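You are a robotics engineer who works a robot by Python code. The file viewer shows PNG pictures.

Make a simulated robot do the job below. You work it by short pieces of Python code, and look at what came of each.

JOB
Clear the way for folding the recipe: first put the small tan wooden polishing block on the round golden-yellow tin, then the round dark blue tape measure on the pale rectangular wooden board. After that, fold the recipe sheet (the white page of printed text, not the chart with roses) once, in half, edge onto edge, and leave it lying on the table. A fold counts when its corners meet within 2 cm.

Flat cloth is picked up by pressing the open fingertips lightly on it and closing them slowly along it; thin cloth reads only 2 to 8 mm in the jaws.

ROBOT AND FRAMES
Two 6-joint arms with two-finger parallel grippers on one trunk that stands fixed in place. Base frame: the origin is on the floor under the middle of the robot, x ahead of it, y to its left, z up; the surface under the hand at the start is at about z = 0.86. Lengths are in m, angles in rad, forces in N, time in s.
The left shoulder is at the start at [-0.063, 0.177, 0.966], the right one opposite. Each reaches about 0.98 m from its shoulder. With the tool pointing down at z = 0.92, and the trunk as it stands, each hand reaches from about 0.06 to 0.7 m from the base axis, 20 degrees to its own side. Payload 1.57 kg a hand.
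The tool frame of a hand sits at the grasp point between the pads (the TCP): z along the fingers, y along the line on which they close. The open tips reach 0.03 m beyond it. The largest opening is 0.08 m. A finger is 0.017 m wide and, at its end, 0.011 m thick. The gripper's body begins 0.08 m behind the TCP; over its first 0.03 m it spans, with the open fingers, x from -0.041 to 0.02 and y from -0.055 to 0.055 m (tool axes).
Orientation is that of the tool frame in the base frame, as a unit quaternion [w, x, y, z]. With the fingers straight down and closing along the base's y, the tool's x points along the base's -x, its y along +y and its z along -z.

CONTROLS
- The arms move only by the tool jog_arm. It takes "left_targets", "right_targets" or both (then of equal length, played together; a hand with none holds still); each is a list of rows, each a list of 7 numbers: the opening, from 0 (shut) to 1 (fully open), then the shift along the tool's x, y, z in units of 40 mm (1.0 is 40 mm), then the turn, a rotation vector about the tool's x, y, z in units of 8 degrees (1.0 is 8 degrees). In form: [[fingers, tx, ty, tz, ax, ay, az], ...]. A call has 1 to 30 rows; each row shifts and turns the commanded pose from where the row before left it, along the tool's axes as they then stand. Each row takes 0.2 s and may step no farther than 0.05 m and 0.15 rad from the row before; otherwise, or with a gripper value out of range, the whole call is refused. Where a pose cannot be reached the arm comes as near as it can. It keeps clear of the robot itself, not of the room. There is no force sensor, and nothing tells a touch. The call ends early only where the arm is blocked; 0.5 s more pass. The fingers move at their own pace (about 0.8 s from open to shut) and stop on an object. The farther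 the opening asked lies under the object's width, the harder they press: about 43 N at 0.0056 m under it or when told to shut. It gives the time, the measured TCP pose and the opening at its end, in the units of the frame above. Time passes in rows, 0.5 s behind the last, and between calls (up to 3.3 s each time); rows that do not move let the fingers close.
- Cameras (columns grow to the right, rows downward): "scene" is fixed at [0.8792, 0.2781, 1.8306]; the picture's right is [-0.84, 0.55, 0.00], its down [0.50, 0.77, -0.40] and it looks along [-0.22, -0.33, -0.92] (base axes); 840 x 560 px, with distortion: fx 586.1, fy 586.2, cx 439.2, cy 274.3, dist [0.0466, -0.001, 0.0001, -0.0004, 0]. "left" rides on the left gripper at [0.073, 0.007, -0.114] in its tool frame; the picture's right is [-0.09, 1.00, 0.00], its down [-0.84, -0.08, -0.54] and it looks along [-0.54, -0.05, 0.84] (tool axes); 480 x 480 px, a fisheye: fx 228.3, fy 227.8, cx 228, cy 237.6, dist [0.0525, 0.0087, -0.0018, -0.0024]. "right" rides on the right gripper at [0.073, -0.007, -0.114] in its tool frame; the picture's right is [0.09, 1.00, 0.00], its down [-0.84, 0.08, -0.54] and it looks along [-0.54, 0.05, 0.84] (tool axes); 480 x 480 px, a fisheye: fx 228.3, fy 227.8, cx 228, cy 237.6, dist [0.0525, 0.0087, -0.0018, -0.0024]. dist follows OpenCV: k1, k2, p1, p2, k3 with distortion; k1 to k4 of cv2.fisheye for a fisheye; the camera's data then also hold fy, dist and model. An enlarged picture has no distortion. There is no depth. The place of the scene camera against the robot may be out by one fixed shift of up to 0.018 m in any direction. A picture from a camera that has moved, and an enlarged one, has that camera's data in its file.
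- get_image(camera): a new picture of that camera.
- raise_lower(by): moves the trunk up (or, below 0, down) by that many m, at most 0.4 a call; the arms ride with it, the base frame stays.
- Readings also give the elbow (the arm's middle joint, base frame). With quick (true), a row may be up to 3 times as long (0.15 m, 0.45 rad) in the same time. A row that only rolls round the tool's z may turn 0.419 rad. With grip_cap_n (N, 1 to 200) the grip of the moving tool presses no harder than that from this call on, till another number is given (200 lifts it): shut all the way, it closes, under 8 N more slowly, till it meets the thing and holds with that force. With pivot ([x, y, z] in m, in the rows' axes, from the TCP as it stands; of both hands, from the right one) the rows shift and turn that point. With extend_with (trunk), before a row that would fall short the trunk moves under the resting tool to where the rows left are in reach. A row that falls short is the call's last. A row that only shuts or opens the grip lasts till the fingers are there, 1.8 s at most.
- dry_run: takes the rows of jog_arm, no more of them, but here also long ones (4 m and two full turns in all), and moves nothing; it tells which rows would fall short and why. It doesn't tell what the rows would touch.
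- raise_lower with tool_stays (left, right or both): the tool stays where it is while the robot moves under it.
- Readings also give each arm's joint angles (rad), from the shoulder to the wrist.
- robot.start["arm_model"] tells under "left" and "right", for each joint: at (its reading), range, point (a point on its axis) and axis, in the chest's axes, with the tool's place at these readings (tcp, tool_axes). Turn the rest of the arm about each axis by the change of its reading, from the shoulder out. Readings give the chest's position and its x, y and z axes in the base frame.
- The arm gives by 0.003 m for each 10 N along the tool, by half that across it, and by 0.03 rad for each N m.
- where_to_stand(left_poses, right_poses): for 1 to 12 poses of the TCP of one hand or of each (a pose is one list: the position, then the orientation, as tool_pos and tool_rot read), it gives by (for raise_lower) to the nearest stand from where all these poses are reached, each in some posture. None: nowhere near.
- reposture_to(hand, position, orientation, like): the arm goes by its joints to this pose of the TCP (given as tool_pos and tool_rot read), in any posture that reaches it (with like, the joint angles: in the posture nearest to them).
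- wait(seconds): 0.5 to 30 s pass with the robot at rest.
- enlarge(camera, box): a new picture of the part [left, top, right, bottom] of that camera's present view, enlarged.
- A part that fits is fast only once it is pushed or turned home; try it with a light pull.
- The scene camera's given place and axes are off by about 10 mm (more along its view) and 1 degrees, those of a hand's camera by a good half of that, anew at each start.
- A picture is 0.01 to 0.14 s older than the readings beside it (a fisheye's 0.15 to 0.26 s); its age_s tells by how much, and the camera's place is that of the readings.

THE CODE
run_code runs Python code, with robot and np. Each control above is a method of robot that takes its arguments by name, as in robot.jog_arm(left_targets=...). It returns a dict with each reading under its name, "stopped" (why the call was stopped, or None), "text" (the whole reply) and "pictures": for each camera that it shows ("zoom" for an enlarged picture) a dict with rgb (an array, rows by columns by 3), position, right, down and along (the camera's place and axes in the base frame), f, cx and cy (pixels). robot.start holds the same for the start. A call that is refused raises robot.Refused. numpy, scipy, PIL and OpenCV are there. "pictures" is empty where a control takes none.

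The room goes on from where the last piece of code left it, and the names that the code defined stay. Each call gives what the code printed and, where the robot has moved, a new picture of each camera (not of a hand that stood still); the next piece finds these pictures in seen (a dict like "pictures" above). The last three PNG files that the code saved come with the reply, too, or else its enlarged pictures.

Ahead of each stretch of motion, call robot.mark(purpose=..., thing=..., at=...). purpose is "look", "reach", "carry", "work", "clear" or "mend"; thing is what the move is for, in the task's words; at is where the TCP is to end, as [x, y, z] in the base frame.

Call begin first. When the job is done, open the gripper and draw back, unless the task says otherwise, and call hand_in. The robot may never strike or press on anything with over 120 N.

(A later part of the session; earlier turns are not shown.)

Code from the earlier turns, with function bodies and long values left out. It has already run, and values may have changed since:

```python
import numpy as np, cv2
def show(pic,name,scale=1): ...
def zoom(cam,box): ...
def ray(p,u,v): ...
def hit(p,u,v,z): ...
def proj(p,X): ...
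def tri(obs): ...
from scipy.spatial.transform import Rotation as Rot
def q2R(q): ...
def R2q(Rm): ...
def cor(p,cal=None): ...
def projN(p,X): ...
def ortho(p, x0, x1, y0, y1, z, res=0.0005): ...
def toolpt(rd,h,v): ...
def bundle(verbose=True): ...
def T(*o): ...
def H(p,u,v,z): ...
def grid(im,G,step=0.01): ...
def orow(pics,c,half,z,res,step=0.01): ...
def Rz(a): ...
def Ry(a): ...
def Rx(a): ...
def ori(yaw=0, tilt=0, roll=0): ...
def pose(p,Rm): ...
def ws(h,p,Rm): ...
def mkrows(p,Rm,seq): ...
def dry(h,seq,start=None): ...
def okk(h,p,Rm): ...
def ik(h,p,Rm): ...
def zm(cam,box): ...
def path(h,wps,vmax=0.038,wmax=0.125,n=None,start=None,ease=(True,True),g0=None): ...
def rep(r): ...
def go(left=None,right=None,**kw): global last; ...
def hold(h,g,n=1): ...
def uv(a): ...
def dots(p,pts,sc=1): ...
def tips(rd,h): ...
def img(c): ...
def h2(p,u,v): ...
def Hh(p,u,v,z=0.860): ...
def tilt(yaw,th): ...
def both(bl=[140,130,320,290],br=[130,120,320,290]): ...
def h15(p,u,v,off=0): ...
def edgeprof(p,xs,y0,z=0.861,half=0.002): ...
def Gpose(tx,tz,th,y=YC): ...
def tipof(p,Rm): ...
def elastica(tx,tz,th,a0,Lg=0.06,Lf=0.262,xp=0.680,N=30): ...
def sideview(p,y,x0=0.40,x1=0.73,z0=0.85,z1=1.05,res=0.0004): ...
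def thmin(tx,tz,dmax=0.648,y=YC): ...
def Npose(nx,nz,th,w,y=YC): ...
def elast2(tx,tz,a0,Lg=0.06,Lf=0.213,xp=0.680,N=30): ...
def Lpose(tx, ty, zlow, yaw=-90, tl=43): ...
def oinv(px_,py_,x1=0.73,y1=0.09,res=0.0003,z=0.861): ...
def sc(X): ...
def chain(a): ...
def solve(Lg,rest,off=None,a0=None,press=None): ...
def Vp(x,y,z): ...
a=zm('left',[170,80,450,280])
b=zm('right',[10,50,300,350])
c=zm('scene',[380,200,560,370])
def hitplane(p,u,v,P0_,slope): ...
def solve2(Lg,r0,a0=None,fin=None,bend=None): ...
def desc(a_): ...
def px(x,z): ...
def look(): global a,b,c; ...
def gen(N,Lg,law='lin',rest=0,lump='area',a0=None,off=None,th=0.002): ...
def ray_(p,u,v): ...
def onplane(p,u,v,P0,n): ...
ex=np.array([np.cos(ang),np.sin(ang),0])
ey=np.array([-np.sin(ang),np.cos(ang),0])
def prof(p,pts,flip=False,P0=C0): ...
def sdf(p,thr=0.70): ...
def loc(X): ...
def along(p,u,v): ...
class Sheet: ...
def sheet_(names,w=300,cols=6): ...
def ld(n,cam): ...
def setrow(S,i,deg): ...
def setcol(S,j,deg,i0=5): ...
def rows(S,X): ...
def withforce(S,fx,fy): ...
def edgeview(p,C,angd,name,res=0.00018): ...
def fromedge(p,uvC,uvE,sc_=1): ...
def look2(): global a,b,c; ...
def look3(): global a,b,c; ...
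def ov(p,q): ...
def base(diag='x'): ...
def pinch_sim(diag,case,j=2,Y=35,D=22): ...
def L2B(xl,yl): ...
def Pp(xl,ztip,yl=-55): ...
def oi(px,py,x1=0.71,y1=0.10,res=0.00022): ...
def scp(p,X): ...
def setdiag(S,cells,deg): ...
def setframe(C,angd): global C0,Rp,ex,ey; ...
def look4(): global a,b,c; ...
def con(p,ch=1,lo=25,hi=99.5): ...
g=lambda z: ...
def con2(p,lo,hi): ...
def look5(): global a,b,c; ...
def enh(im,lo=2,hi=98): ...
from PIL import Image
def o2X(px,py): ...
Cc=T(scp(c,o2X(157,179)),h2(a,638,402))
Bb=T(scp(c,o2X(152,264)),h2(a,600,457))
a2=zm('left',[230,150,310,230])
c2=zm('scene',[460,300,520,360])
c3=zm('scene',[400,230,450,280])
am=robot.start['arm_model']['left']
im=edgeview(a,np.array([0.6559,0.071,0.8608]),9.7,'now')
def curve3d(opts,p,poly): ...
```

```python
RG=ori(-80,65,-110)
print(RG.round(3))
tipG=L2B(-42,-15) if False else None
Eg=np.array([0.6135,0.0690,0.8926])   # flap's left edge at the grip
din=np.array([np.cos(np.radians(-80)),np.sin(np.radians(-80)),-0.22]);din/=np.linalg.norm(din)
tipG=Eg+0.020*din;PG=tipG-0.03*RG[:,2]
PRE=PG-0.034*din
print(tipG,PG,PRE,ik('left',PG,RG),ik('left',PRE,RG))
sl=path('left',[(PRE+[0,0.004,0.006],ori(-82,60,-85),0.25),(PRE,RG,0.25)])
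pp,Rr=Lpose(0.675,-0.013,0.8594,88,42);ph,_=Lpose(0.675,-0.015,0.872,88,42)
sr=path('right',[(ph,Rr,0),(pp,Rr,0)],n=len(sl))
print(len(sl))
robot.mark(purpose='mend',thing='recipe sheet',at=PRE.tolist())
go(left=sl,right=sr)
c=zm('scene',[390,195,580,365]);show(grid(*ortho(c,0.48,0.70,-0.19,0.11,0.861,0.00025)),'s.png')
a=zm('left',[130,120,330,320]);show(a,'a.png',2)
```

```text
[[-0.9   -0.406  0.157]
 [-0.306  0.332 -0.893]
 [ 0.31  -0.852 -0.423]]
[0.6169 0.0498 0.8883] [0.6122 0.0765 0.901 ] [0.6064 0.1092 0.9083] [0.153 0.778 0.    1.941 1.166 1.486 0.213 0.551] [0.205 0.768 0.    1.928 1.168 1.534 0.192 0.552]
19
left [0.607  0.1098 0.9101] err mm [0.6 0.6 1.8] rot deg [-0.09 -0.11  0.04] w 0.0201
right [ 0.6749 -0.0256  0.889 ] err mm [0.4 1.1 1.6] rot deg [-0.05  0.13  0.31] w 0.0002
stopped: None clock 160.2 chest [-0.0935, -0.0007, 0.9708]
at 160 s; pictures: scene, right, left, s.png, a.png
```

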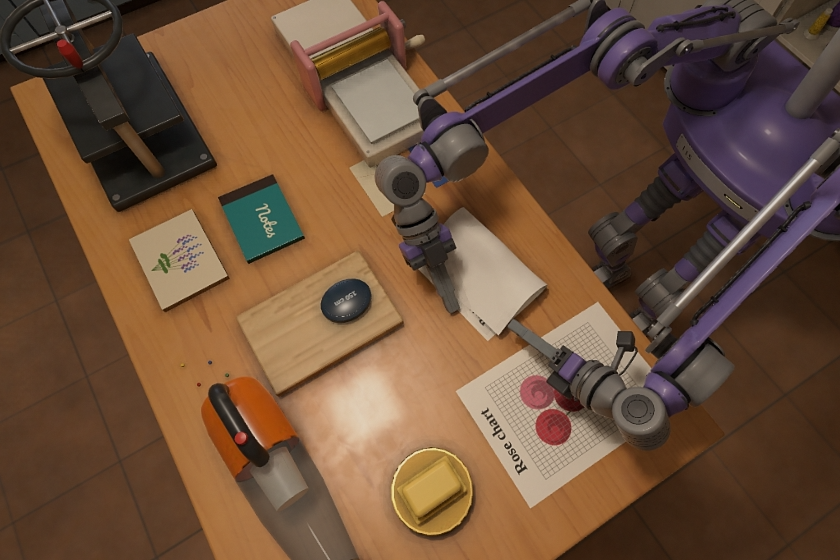

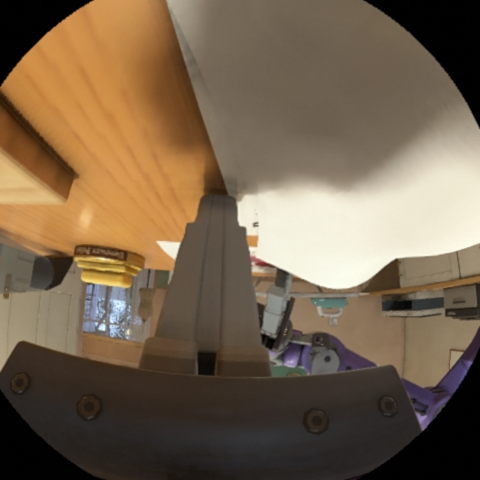

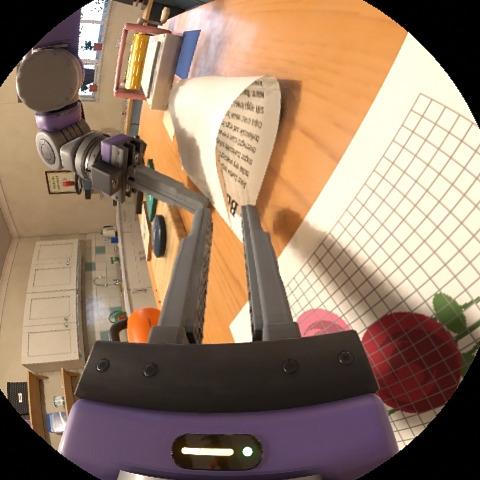

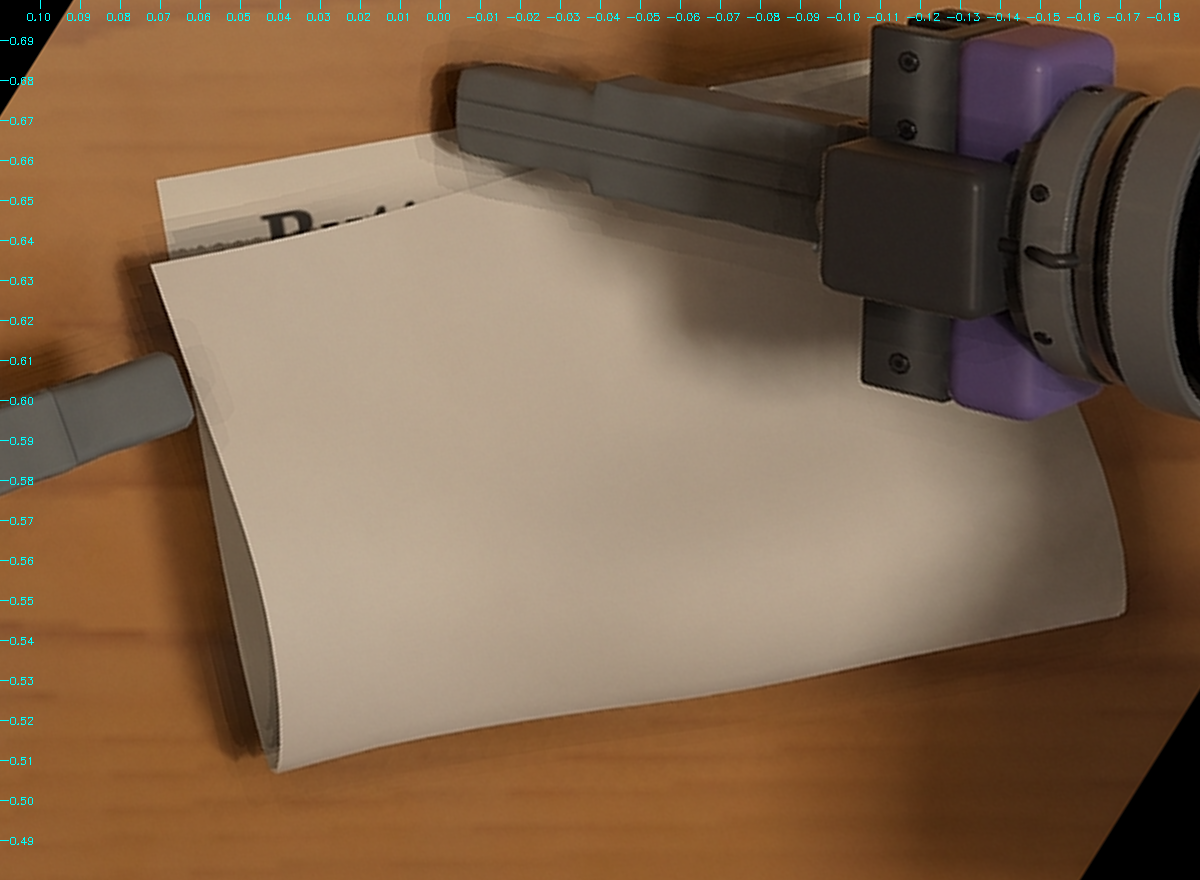

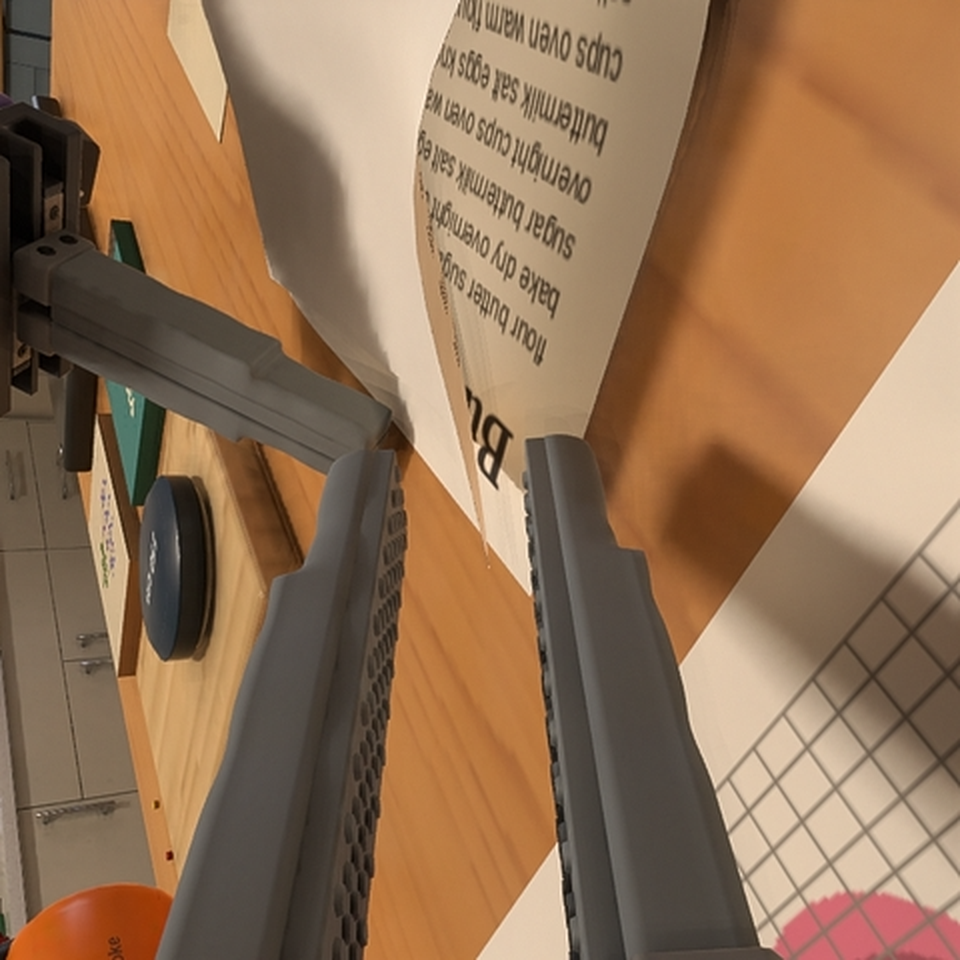

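```python
PGc=PG-[0,0,0.001]
robot.mark(purpose='mend',thing='recipe sheet',at=PGc.tolist())
s=path('left',[(PGc,RG,0.22)],n=5)
s+= [(PGc,RG,0.0)]
go(left=s,grip_cap_n=10)
def look6(box=[130,100,330,300]):
    global a,b,c
    c=zm('scene',[390,195,580,365]);show(grid(*ortho(c,0.48,0.70,-0.19,0.11,0.861,0.00025)),'s.png')
    a=zm('left',box);show(a,'a.png',2);b=zm('right',[170,110,340,280]);show(b,'b.png',2)
look6()
```

```text
left [0.6118 0.078  0.9006] err mm [-0.4  1.5  0.6] rot deg [-0.09 -0.05 -0.29] w 0.0016
right [ 0.675  -0.0256  0.889 ] err mm [0.5 1.1 1.6] rot deg [0.02 0.11 0.13] w 0.0002
stopped: None clock 163.7 chest [-0.0934, -0.0007, 0.9708]
at 164 s; pictures: scene, left, s.png, a.png, b.png
```

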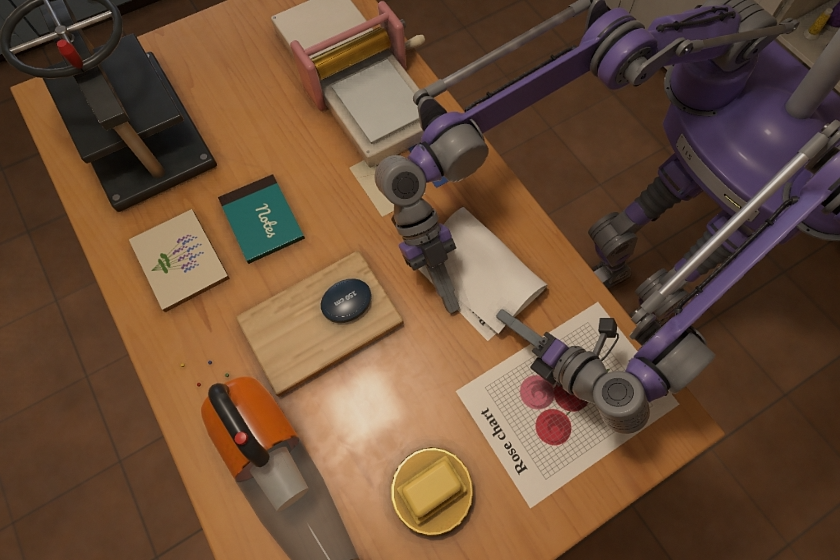

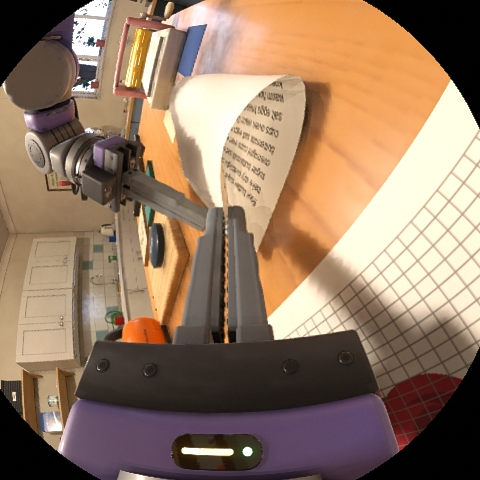

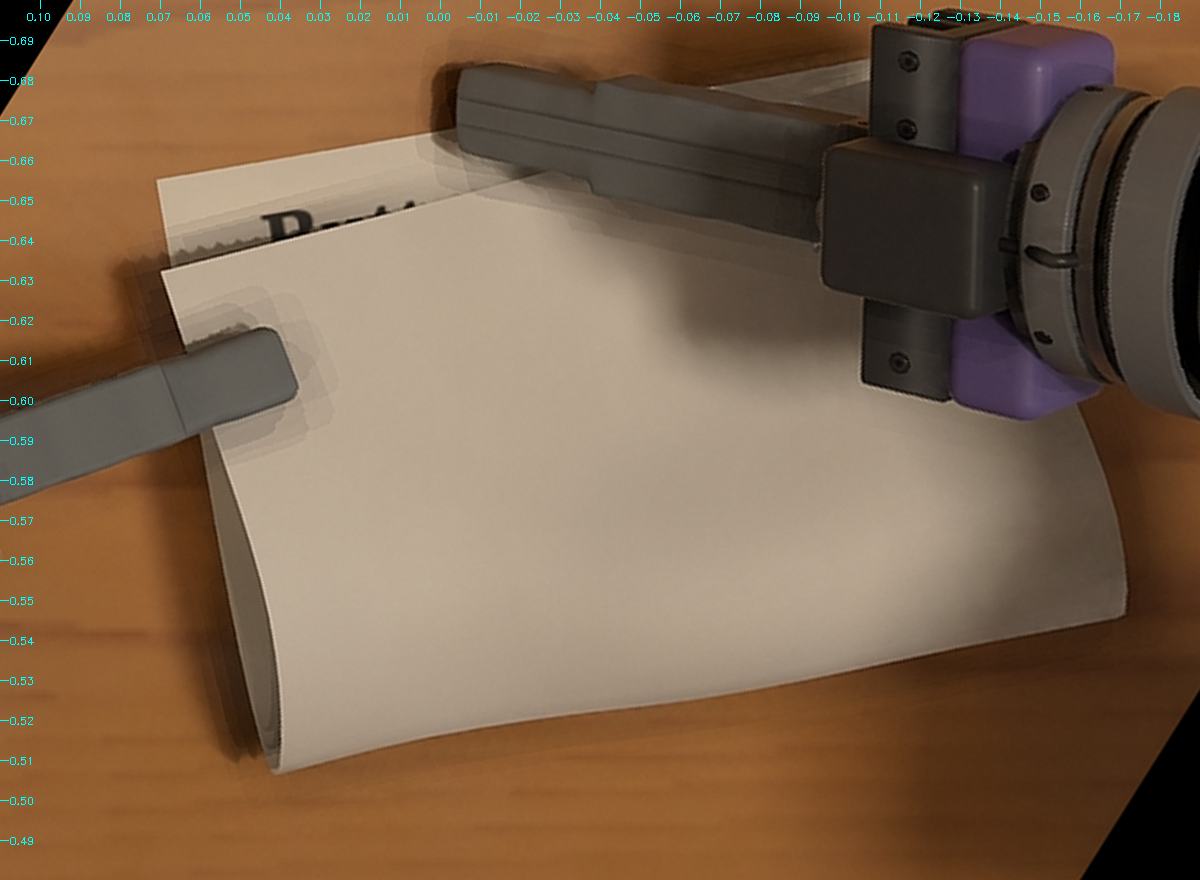

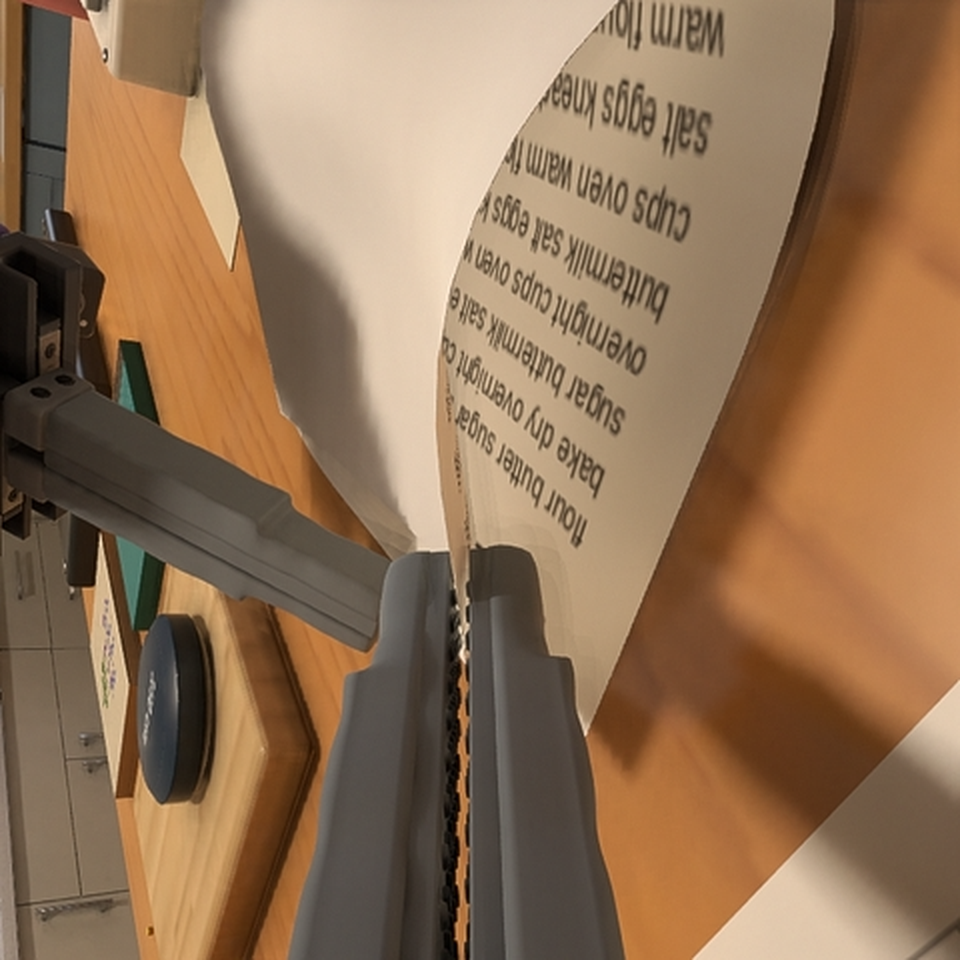

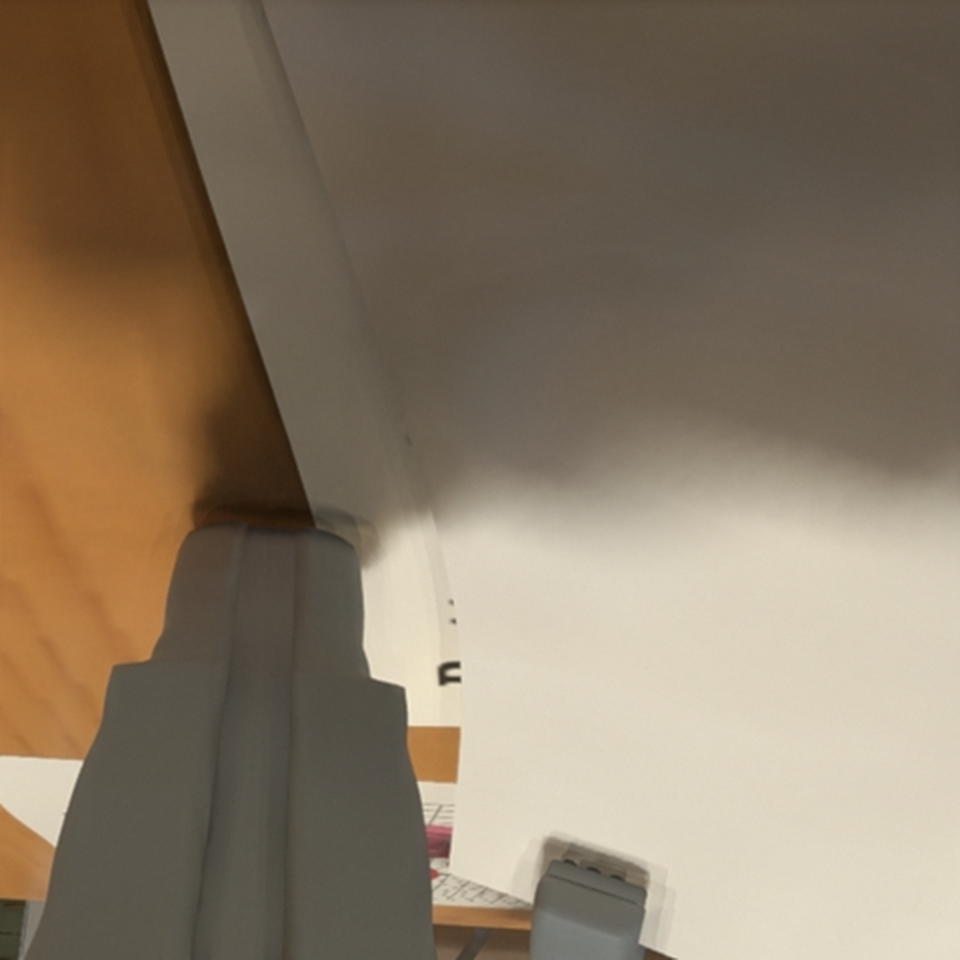

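```python
P1=PGc+np.array([-0.005,-0.001,0.020])
robot.mark(purpose='mend',thing='recipe sheet',at=P1.tolist())
go(left=path('left',[(P1,RG,0)],n=7))
look6()
```

```text
left [0.6074 0.0762 0.9208] err mm [0.2 0.7 0.8] rot deg [-0.09 -0.05 -0.29] w 0.0016
right [ 0.675  -0.0256  0.889 ] err mm [0.5 1.1 1.6] rot deg [0.02 0.11 0.13] w 0.0002
stopped: None clock 165.4 chest [-0.0935, -0.0007, 0.9708]
at 166 s; pictures: scene, left, s.png, a.png, b.png
```

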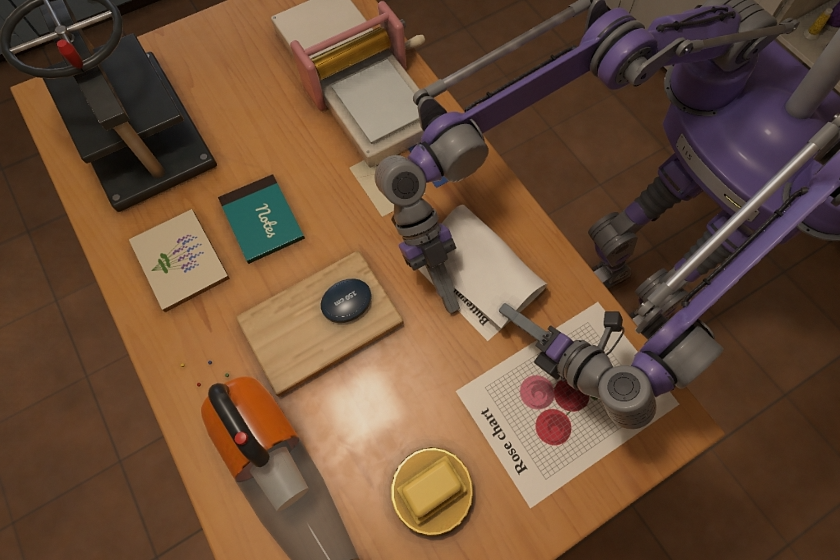

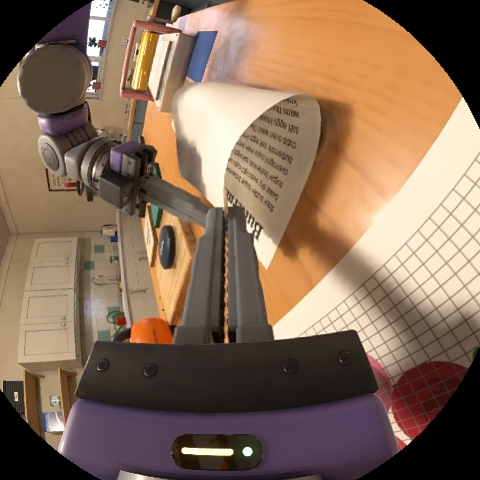

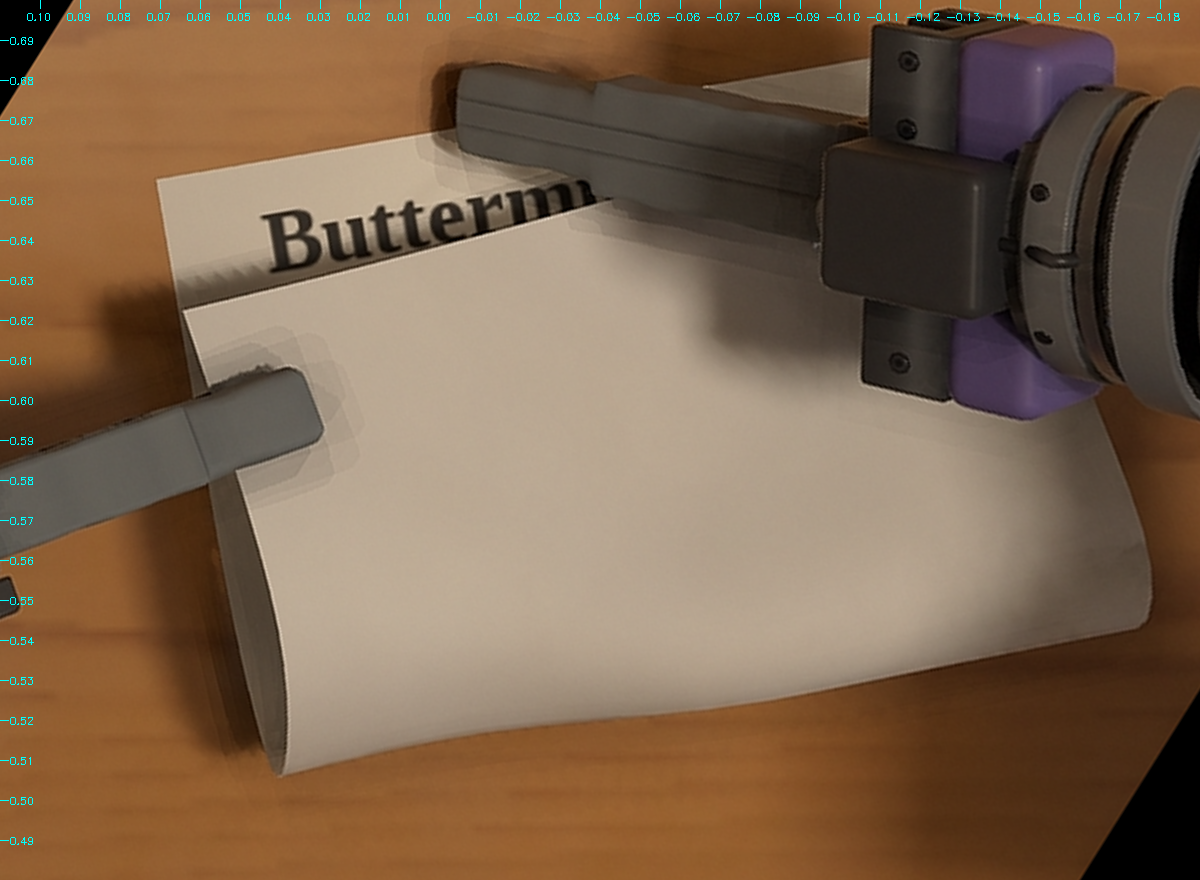

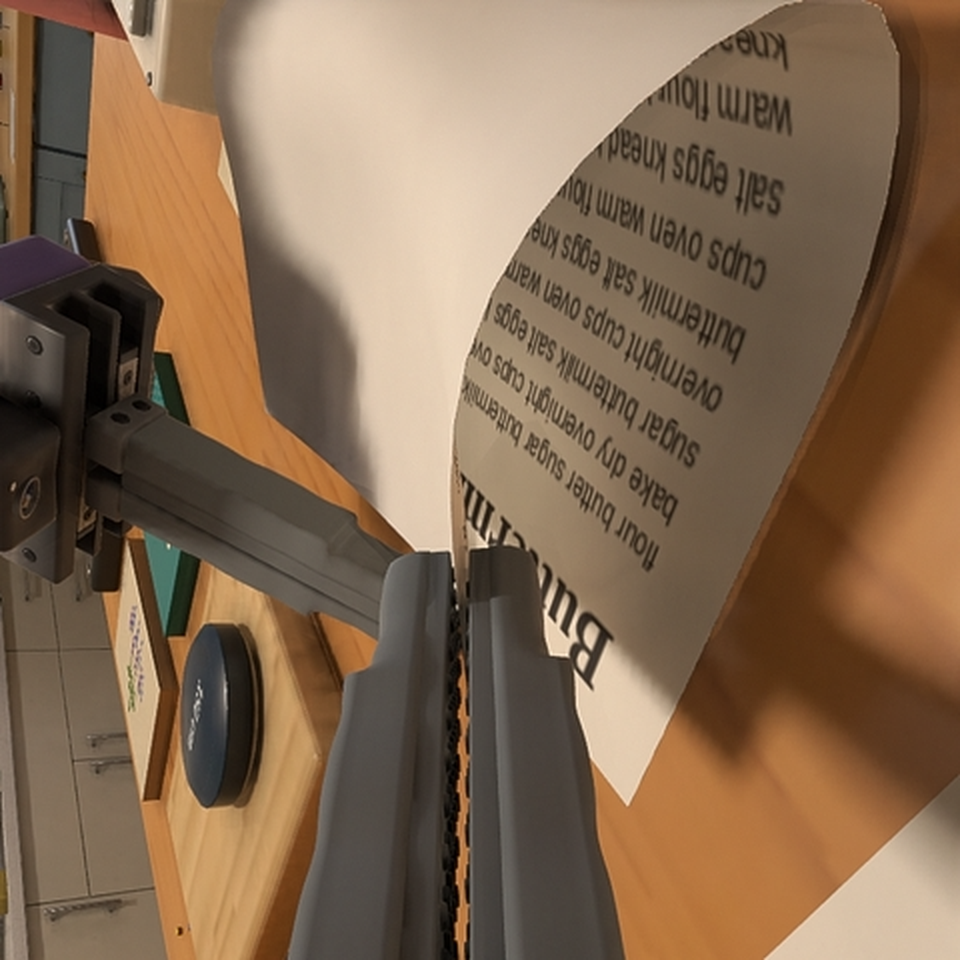

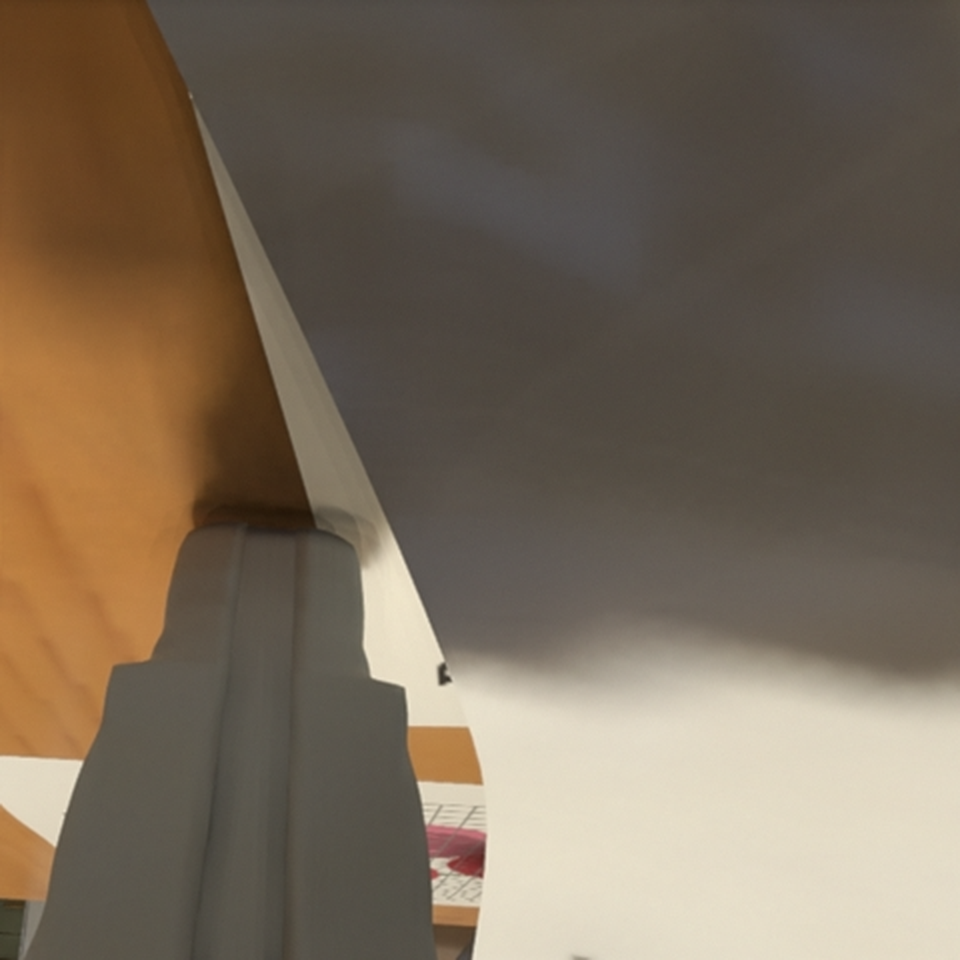

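```python
RG2=Rz(-4)@Rot.from_rotvec(np.array([0,0,0.])).as_matrix()@ori(-80,68,-107)
tip1=PGc+0.03*RG[:,2]+(0.0125*ex-0.006*ey)+[0,0,-0.003]
P2=tip1-0.03*RG2[:,2]
print(P2,ik('left',P2,RG2))
# lowest corner of the gripper body
print(min((P2+RG2@np.array([x_,y_,z_]))[2] for x_ in(-0.041,0.02) for y_ in(-0.055,0.055) for z_ in(-0.08,-0.11)))
ph,Rr=Lpose(0.677,-0.030,0.885,88,42);ph2,_=Lpose(0.672,-0.060,0.925,88,42)
sr=path('right',[(ph,Rr,0),(ph2,Rr,0)],n=7)
sl=hold('left',0,3)+path('left',[(P2,RG2,0)],n=7)+[(P2,RG2,0)]+[(P2,RG2,0.18)]
robot.mark(purpose='mend',thing='recipe sheet',at=P2.tolist())
go(left=sl,right=sr)
look6()
```

```text
[0.6273 0.0736 0.8955] [0.151 0.886 0.    1.887 1.209 1.555 0.131 0.579]
0.8656282461944635
left [0.6272 0.0743 0.897 ] err mm [-0.1  0.7  1.5] rot deg [ 0.13 -0.09  0.15] w 0.0149
right [ 0.6717 -0.0731  0.9522] err mm [ 0.2  0.6 -0.8] rot deg [-0.05  0.13  0.31] w 0.0002
stopped: None clock 168.3 chest [-0.0932, -0.0007, 0.9708]
at 169 s; pictures: scene, right, left, s.png, a.png, b.png
```

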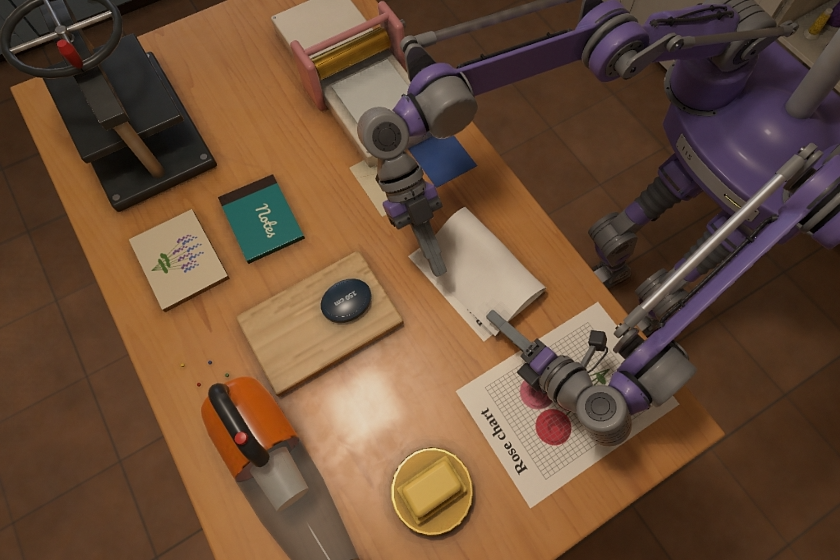

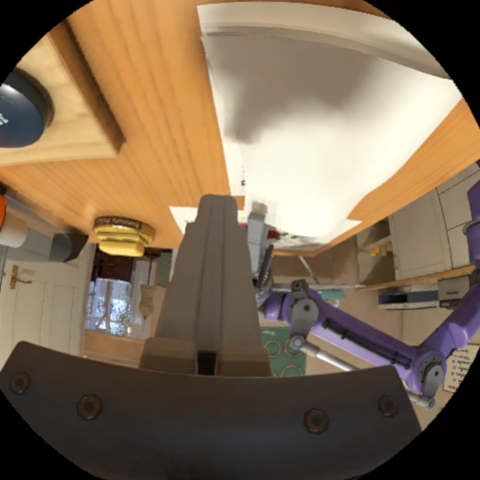

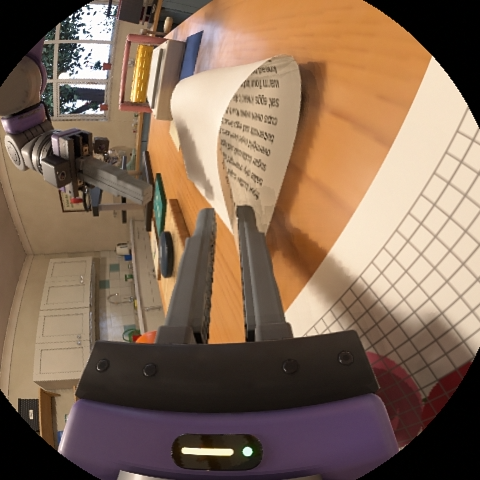

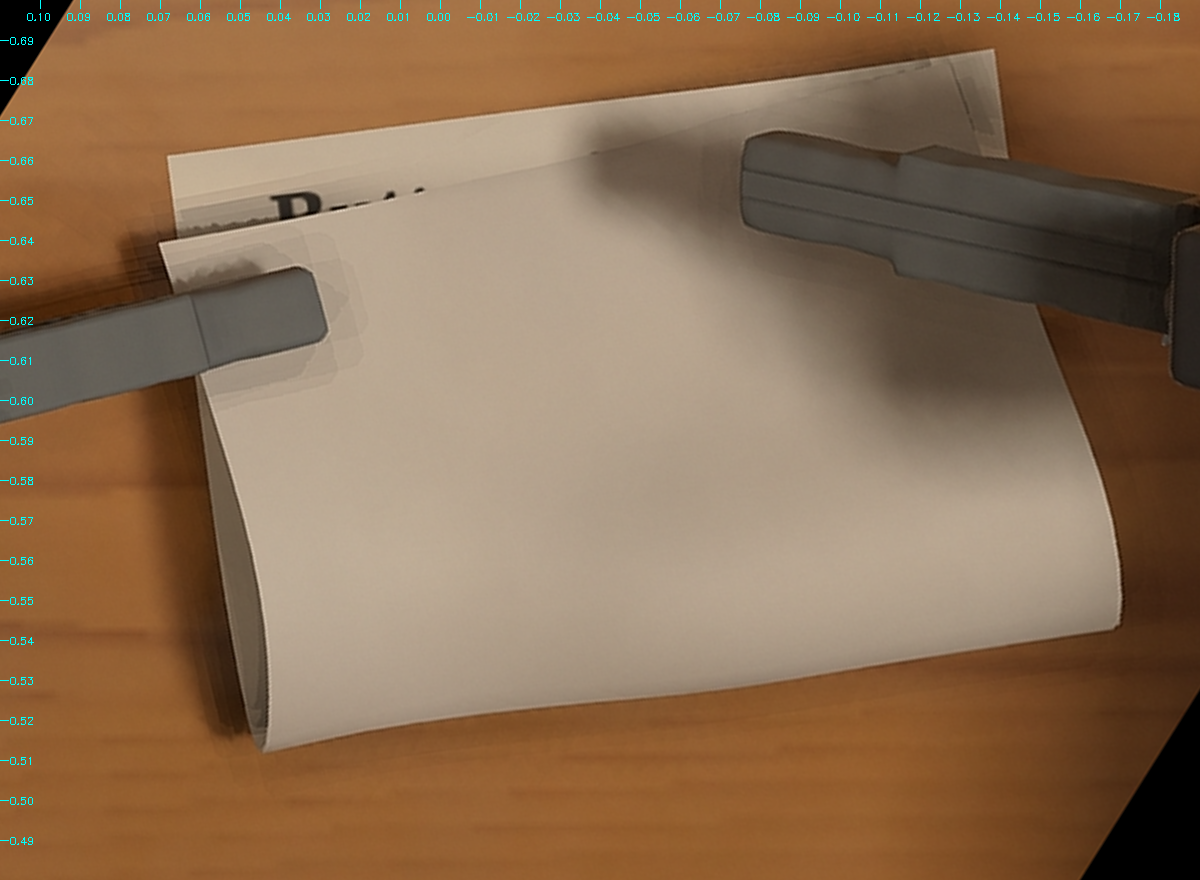

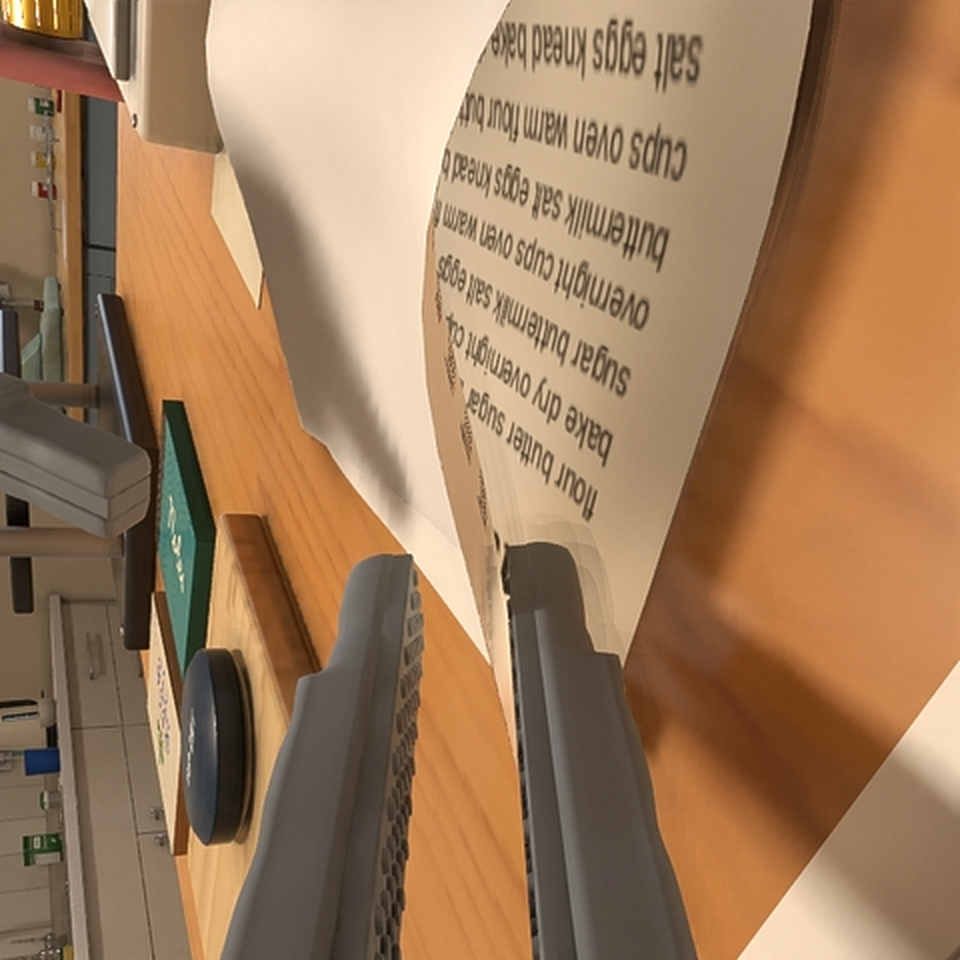

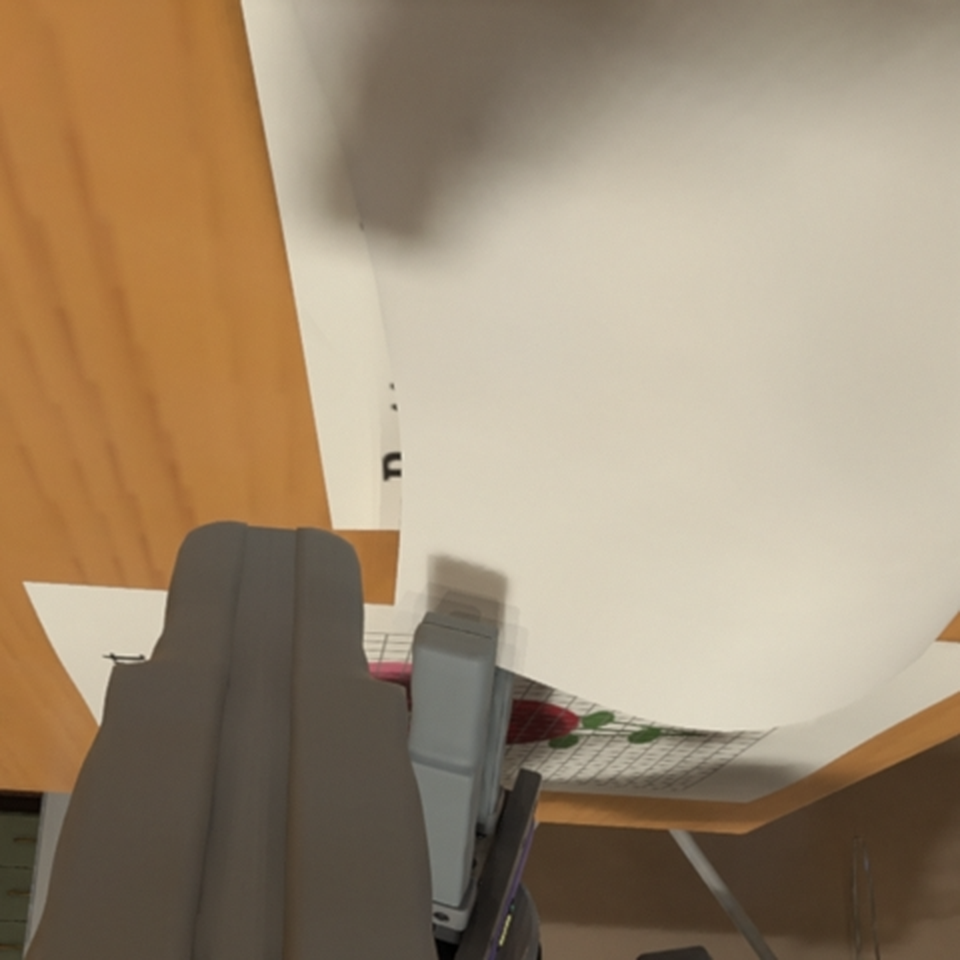

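```python
import time
t0=time.time()
def skewinit(S,thL,thR):
    XL=S.init(thL).reshape(S.ni,S.nj,3);XR=S.init(thR).reshape(S.ni,S.nj,3);w=np.linspace(0,1,S.nj)[None,:,None]
    return (XL*(1-w)+XR*w).reshape(-1,3)
for diag in 'ab':
  for c_ in (45,55):
    S=Sheet(law='quad',diag=diag,c=c_)
    print('quad',diag,c_)
    for thL,thR in (([0,0,20,120,50,10,0],)*2,([0,0,5,90,100,10,0],)*2,([0,5,70,100,20,0,0],)*2,([0,0,5,150,30,5,0],)*2):
        X,E=S.solve(skewinit(S,thL,thR),2500);print('  E %.4f'%E,end='');S.rep(X)
print(time.time()-t0)
```

```text
quad a 45
  E 20.4166 B-C [ 0.3 -1.2  1. ] A-D [-0.3 -1.2  1. ] front z [1. 1. 1. 1. 1. 1. 1.] H [1. 1. 1. 1. 1. 1. 1.]
  E 20.4166 B-C [ 0.3 -1.2  1. ] A-D [-0.3 -1.2  1. ] front z [1. 1. 1. 1. 1. 1. 1.] H [1. 1. 1. 1. 1. 1. 1.]
  E 20.4166 B-C [ 0.3 -1.2  1. ] A-D [-0.3 -1.2  1. ] front z [1. 1. 1. 1. 1. 1. 1.] H [1. 1. 1. 1. 1. 1. 1.]
  E 20.4166 B-C [ 0.3 -1.2  1. ] A-D [-0.3 -1.2  1. ] front z [1. 1. 1. 1. 1. 1. 1.] H [1. 1. 1. 1. 1. 1. 1.]
quad a 55
  E 36.5496 B-C [ 0.5 -2.3  1. ] A-D [-0.6 -2.3  1. ] front z [1. 1. 1. 1. 1. 1. 1.] H [1. 1. 1. 1. 1. 1. 1.]
  E 36.5496 B-C [ 0.5 -2.3  1. ] A-D [-0.6 -2.3  1. ] front z [1. 1. 1. 1. 1. 1. 1.] H [1. 1. 1. 1. 1. 1. 1.]
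  E 36.5496 B-C [ 0.5 -2.3  1. ] A-D [-0.6 -2.3  1. ] front z [1. 1. 1. 1. 1. 1. 1.] H [1. 1. 1. 1. 1. 1. 1.]
  E 36.5496 B-C [ 0.5 -2.3  1. ] A-D [-0.6 -2.3  1. ] front z [1. 1. 1. 1. 1. 1. 1.] H [1. 1. 1. 1. 1. 1. 1.]
quad b 45
  E 20.4166 B-C [-0.3  1.2  1. ] A-D [0.3 1.2 1. ] front z [1. 1. 1. 1. 1. 1. 1.] H [1. 1. 1. 1. 1. 1. 1.]
  E 20.4166 B-C [-0.3  1.2  1. ] A-D [0.3 1.2 1. ] front z [1. 1. 1. 1. 1. 1. 1.] H [1. 1. 1. 1. 1. 1. 1.]
  E 20.4166 B-C [-0.3  1.2  1. ] A-D [0.3 1.2 1. ] front z [1. 1. 1. 1. 1. 1. 1.] H [1. 1. 1. 1. 1. 1. 1.]
  E 20.4166 B-C [-0.3  1.2  1. ] A-D [0.3 1.2 1. ] front z [1. 1. 1. 1. 1. 1. 1.] H [1. 1. 1. 1. 1. 1. 1.]
quad b 55
  E 36.5496 B-C [-0.6  2.3  1. ] A-D [0.5 2.3 1. ] front z [1. 1. 1. 1. 1. 1. 1.] H [1. 1. 1. 1. 1. 1. 1.]
  E 36.5496 B-C [-0.6  2.3  1. ] A-D [0.5 2.3 1. ] front z [1. 1. 1. 1. 1. 1. 1.] H [1. 1. 1. 1. 1. 1. 1.]
  E 36.5496 B-C [-0.6  2.3  1. ] A-D [0.5 2.3 1. ] front z [1. 1. 1. 1. 1. 1. 1.] H [1. 1. 1. 1. 1. 1. 1.]
  E 36.5496 B-C [-0.6  2.3  1. ] A-D [0.5 2.3 1. ] front z [1. 1. 1. 1. 1. 1. 1.] H [1. 1. 1. 1. 1. 1. 1.]
0.6898715496063232
at 169 s; pictures: none, as the robot has not moved
```

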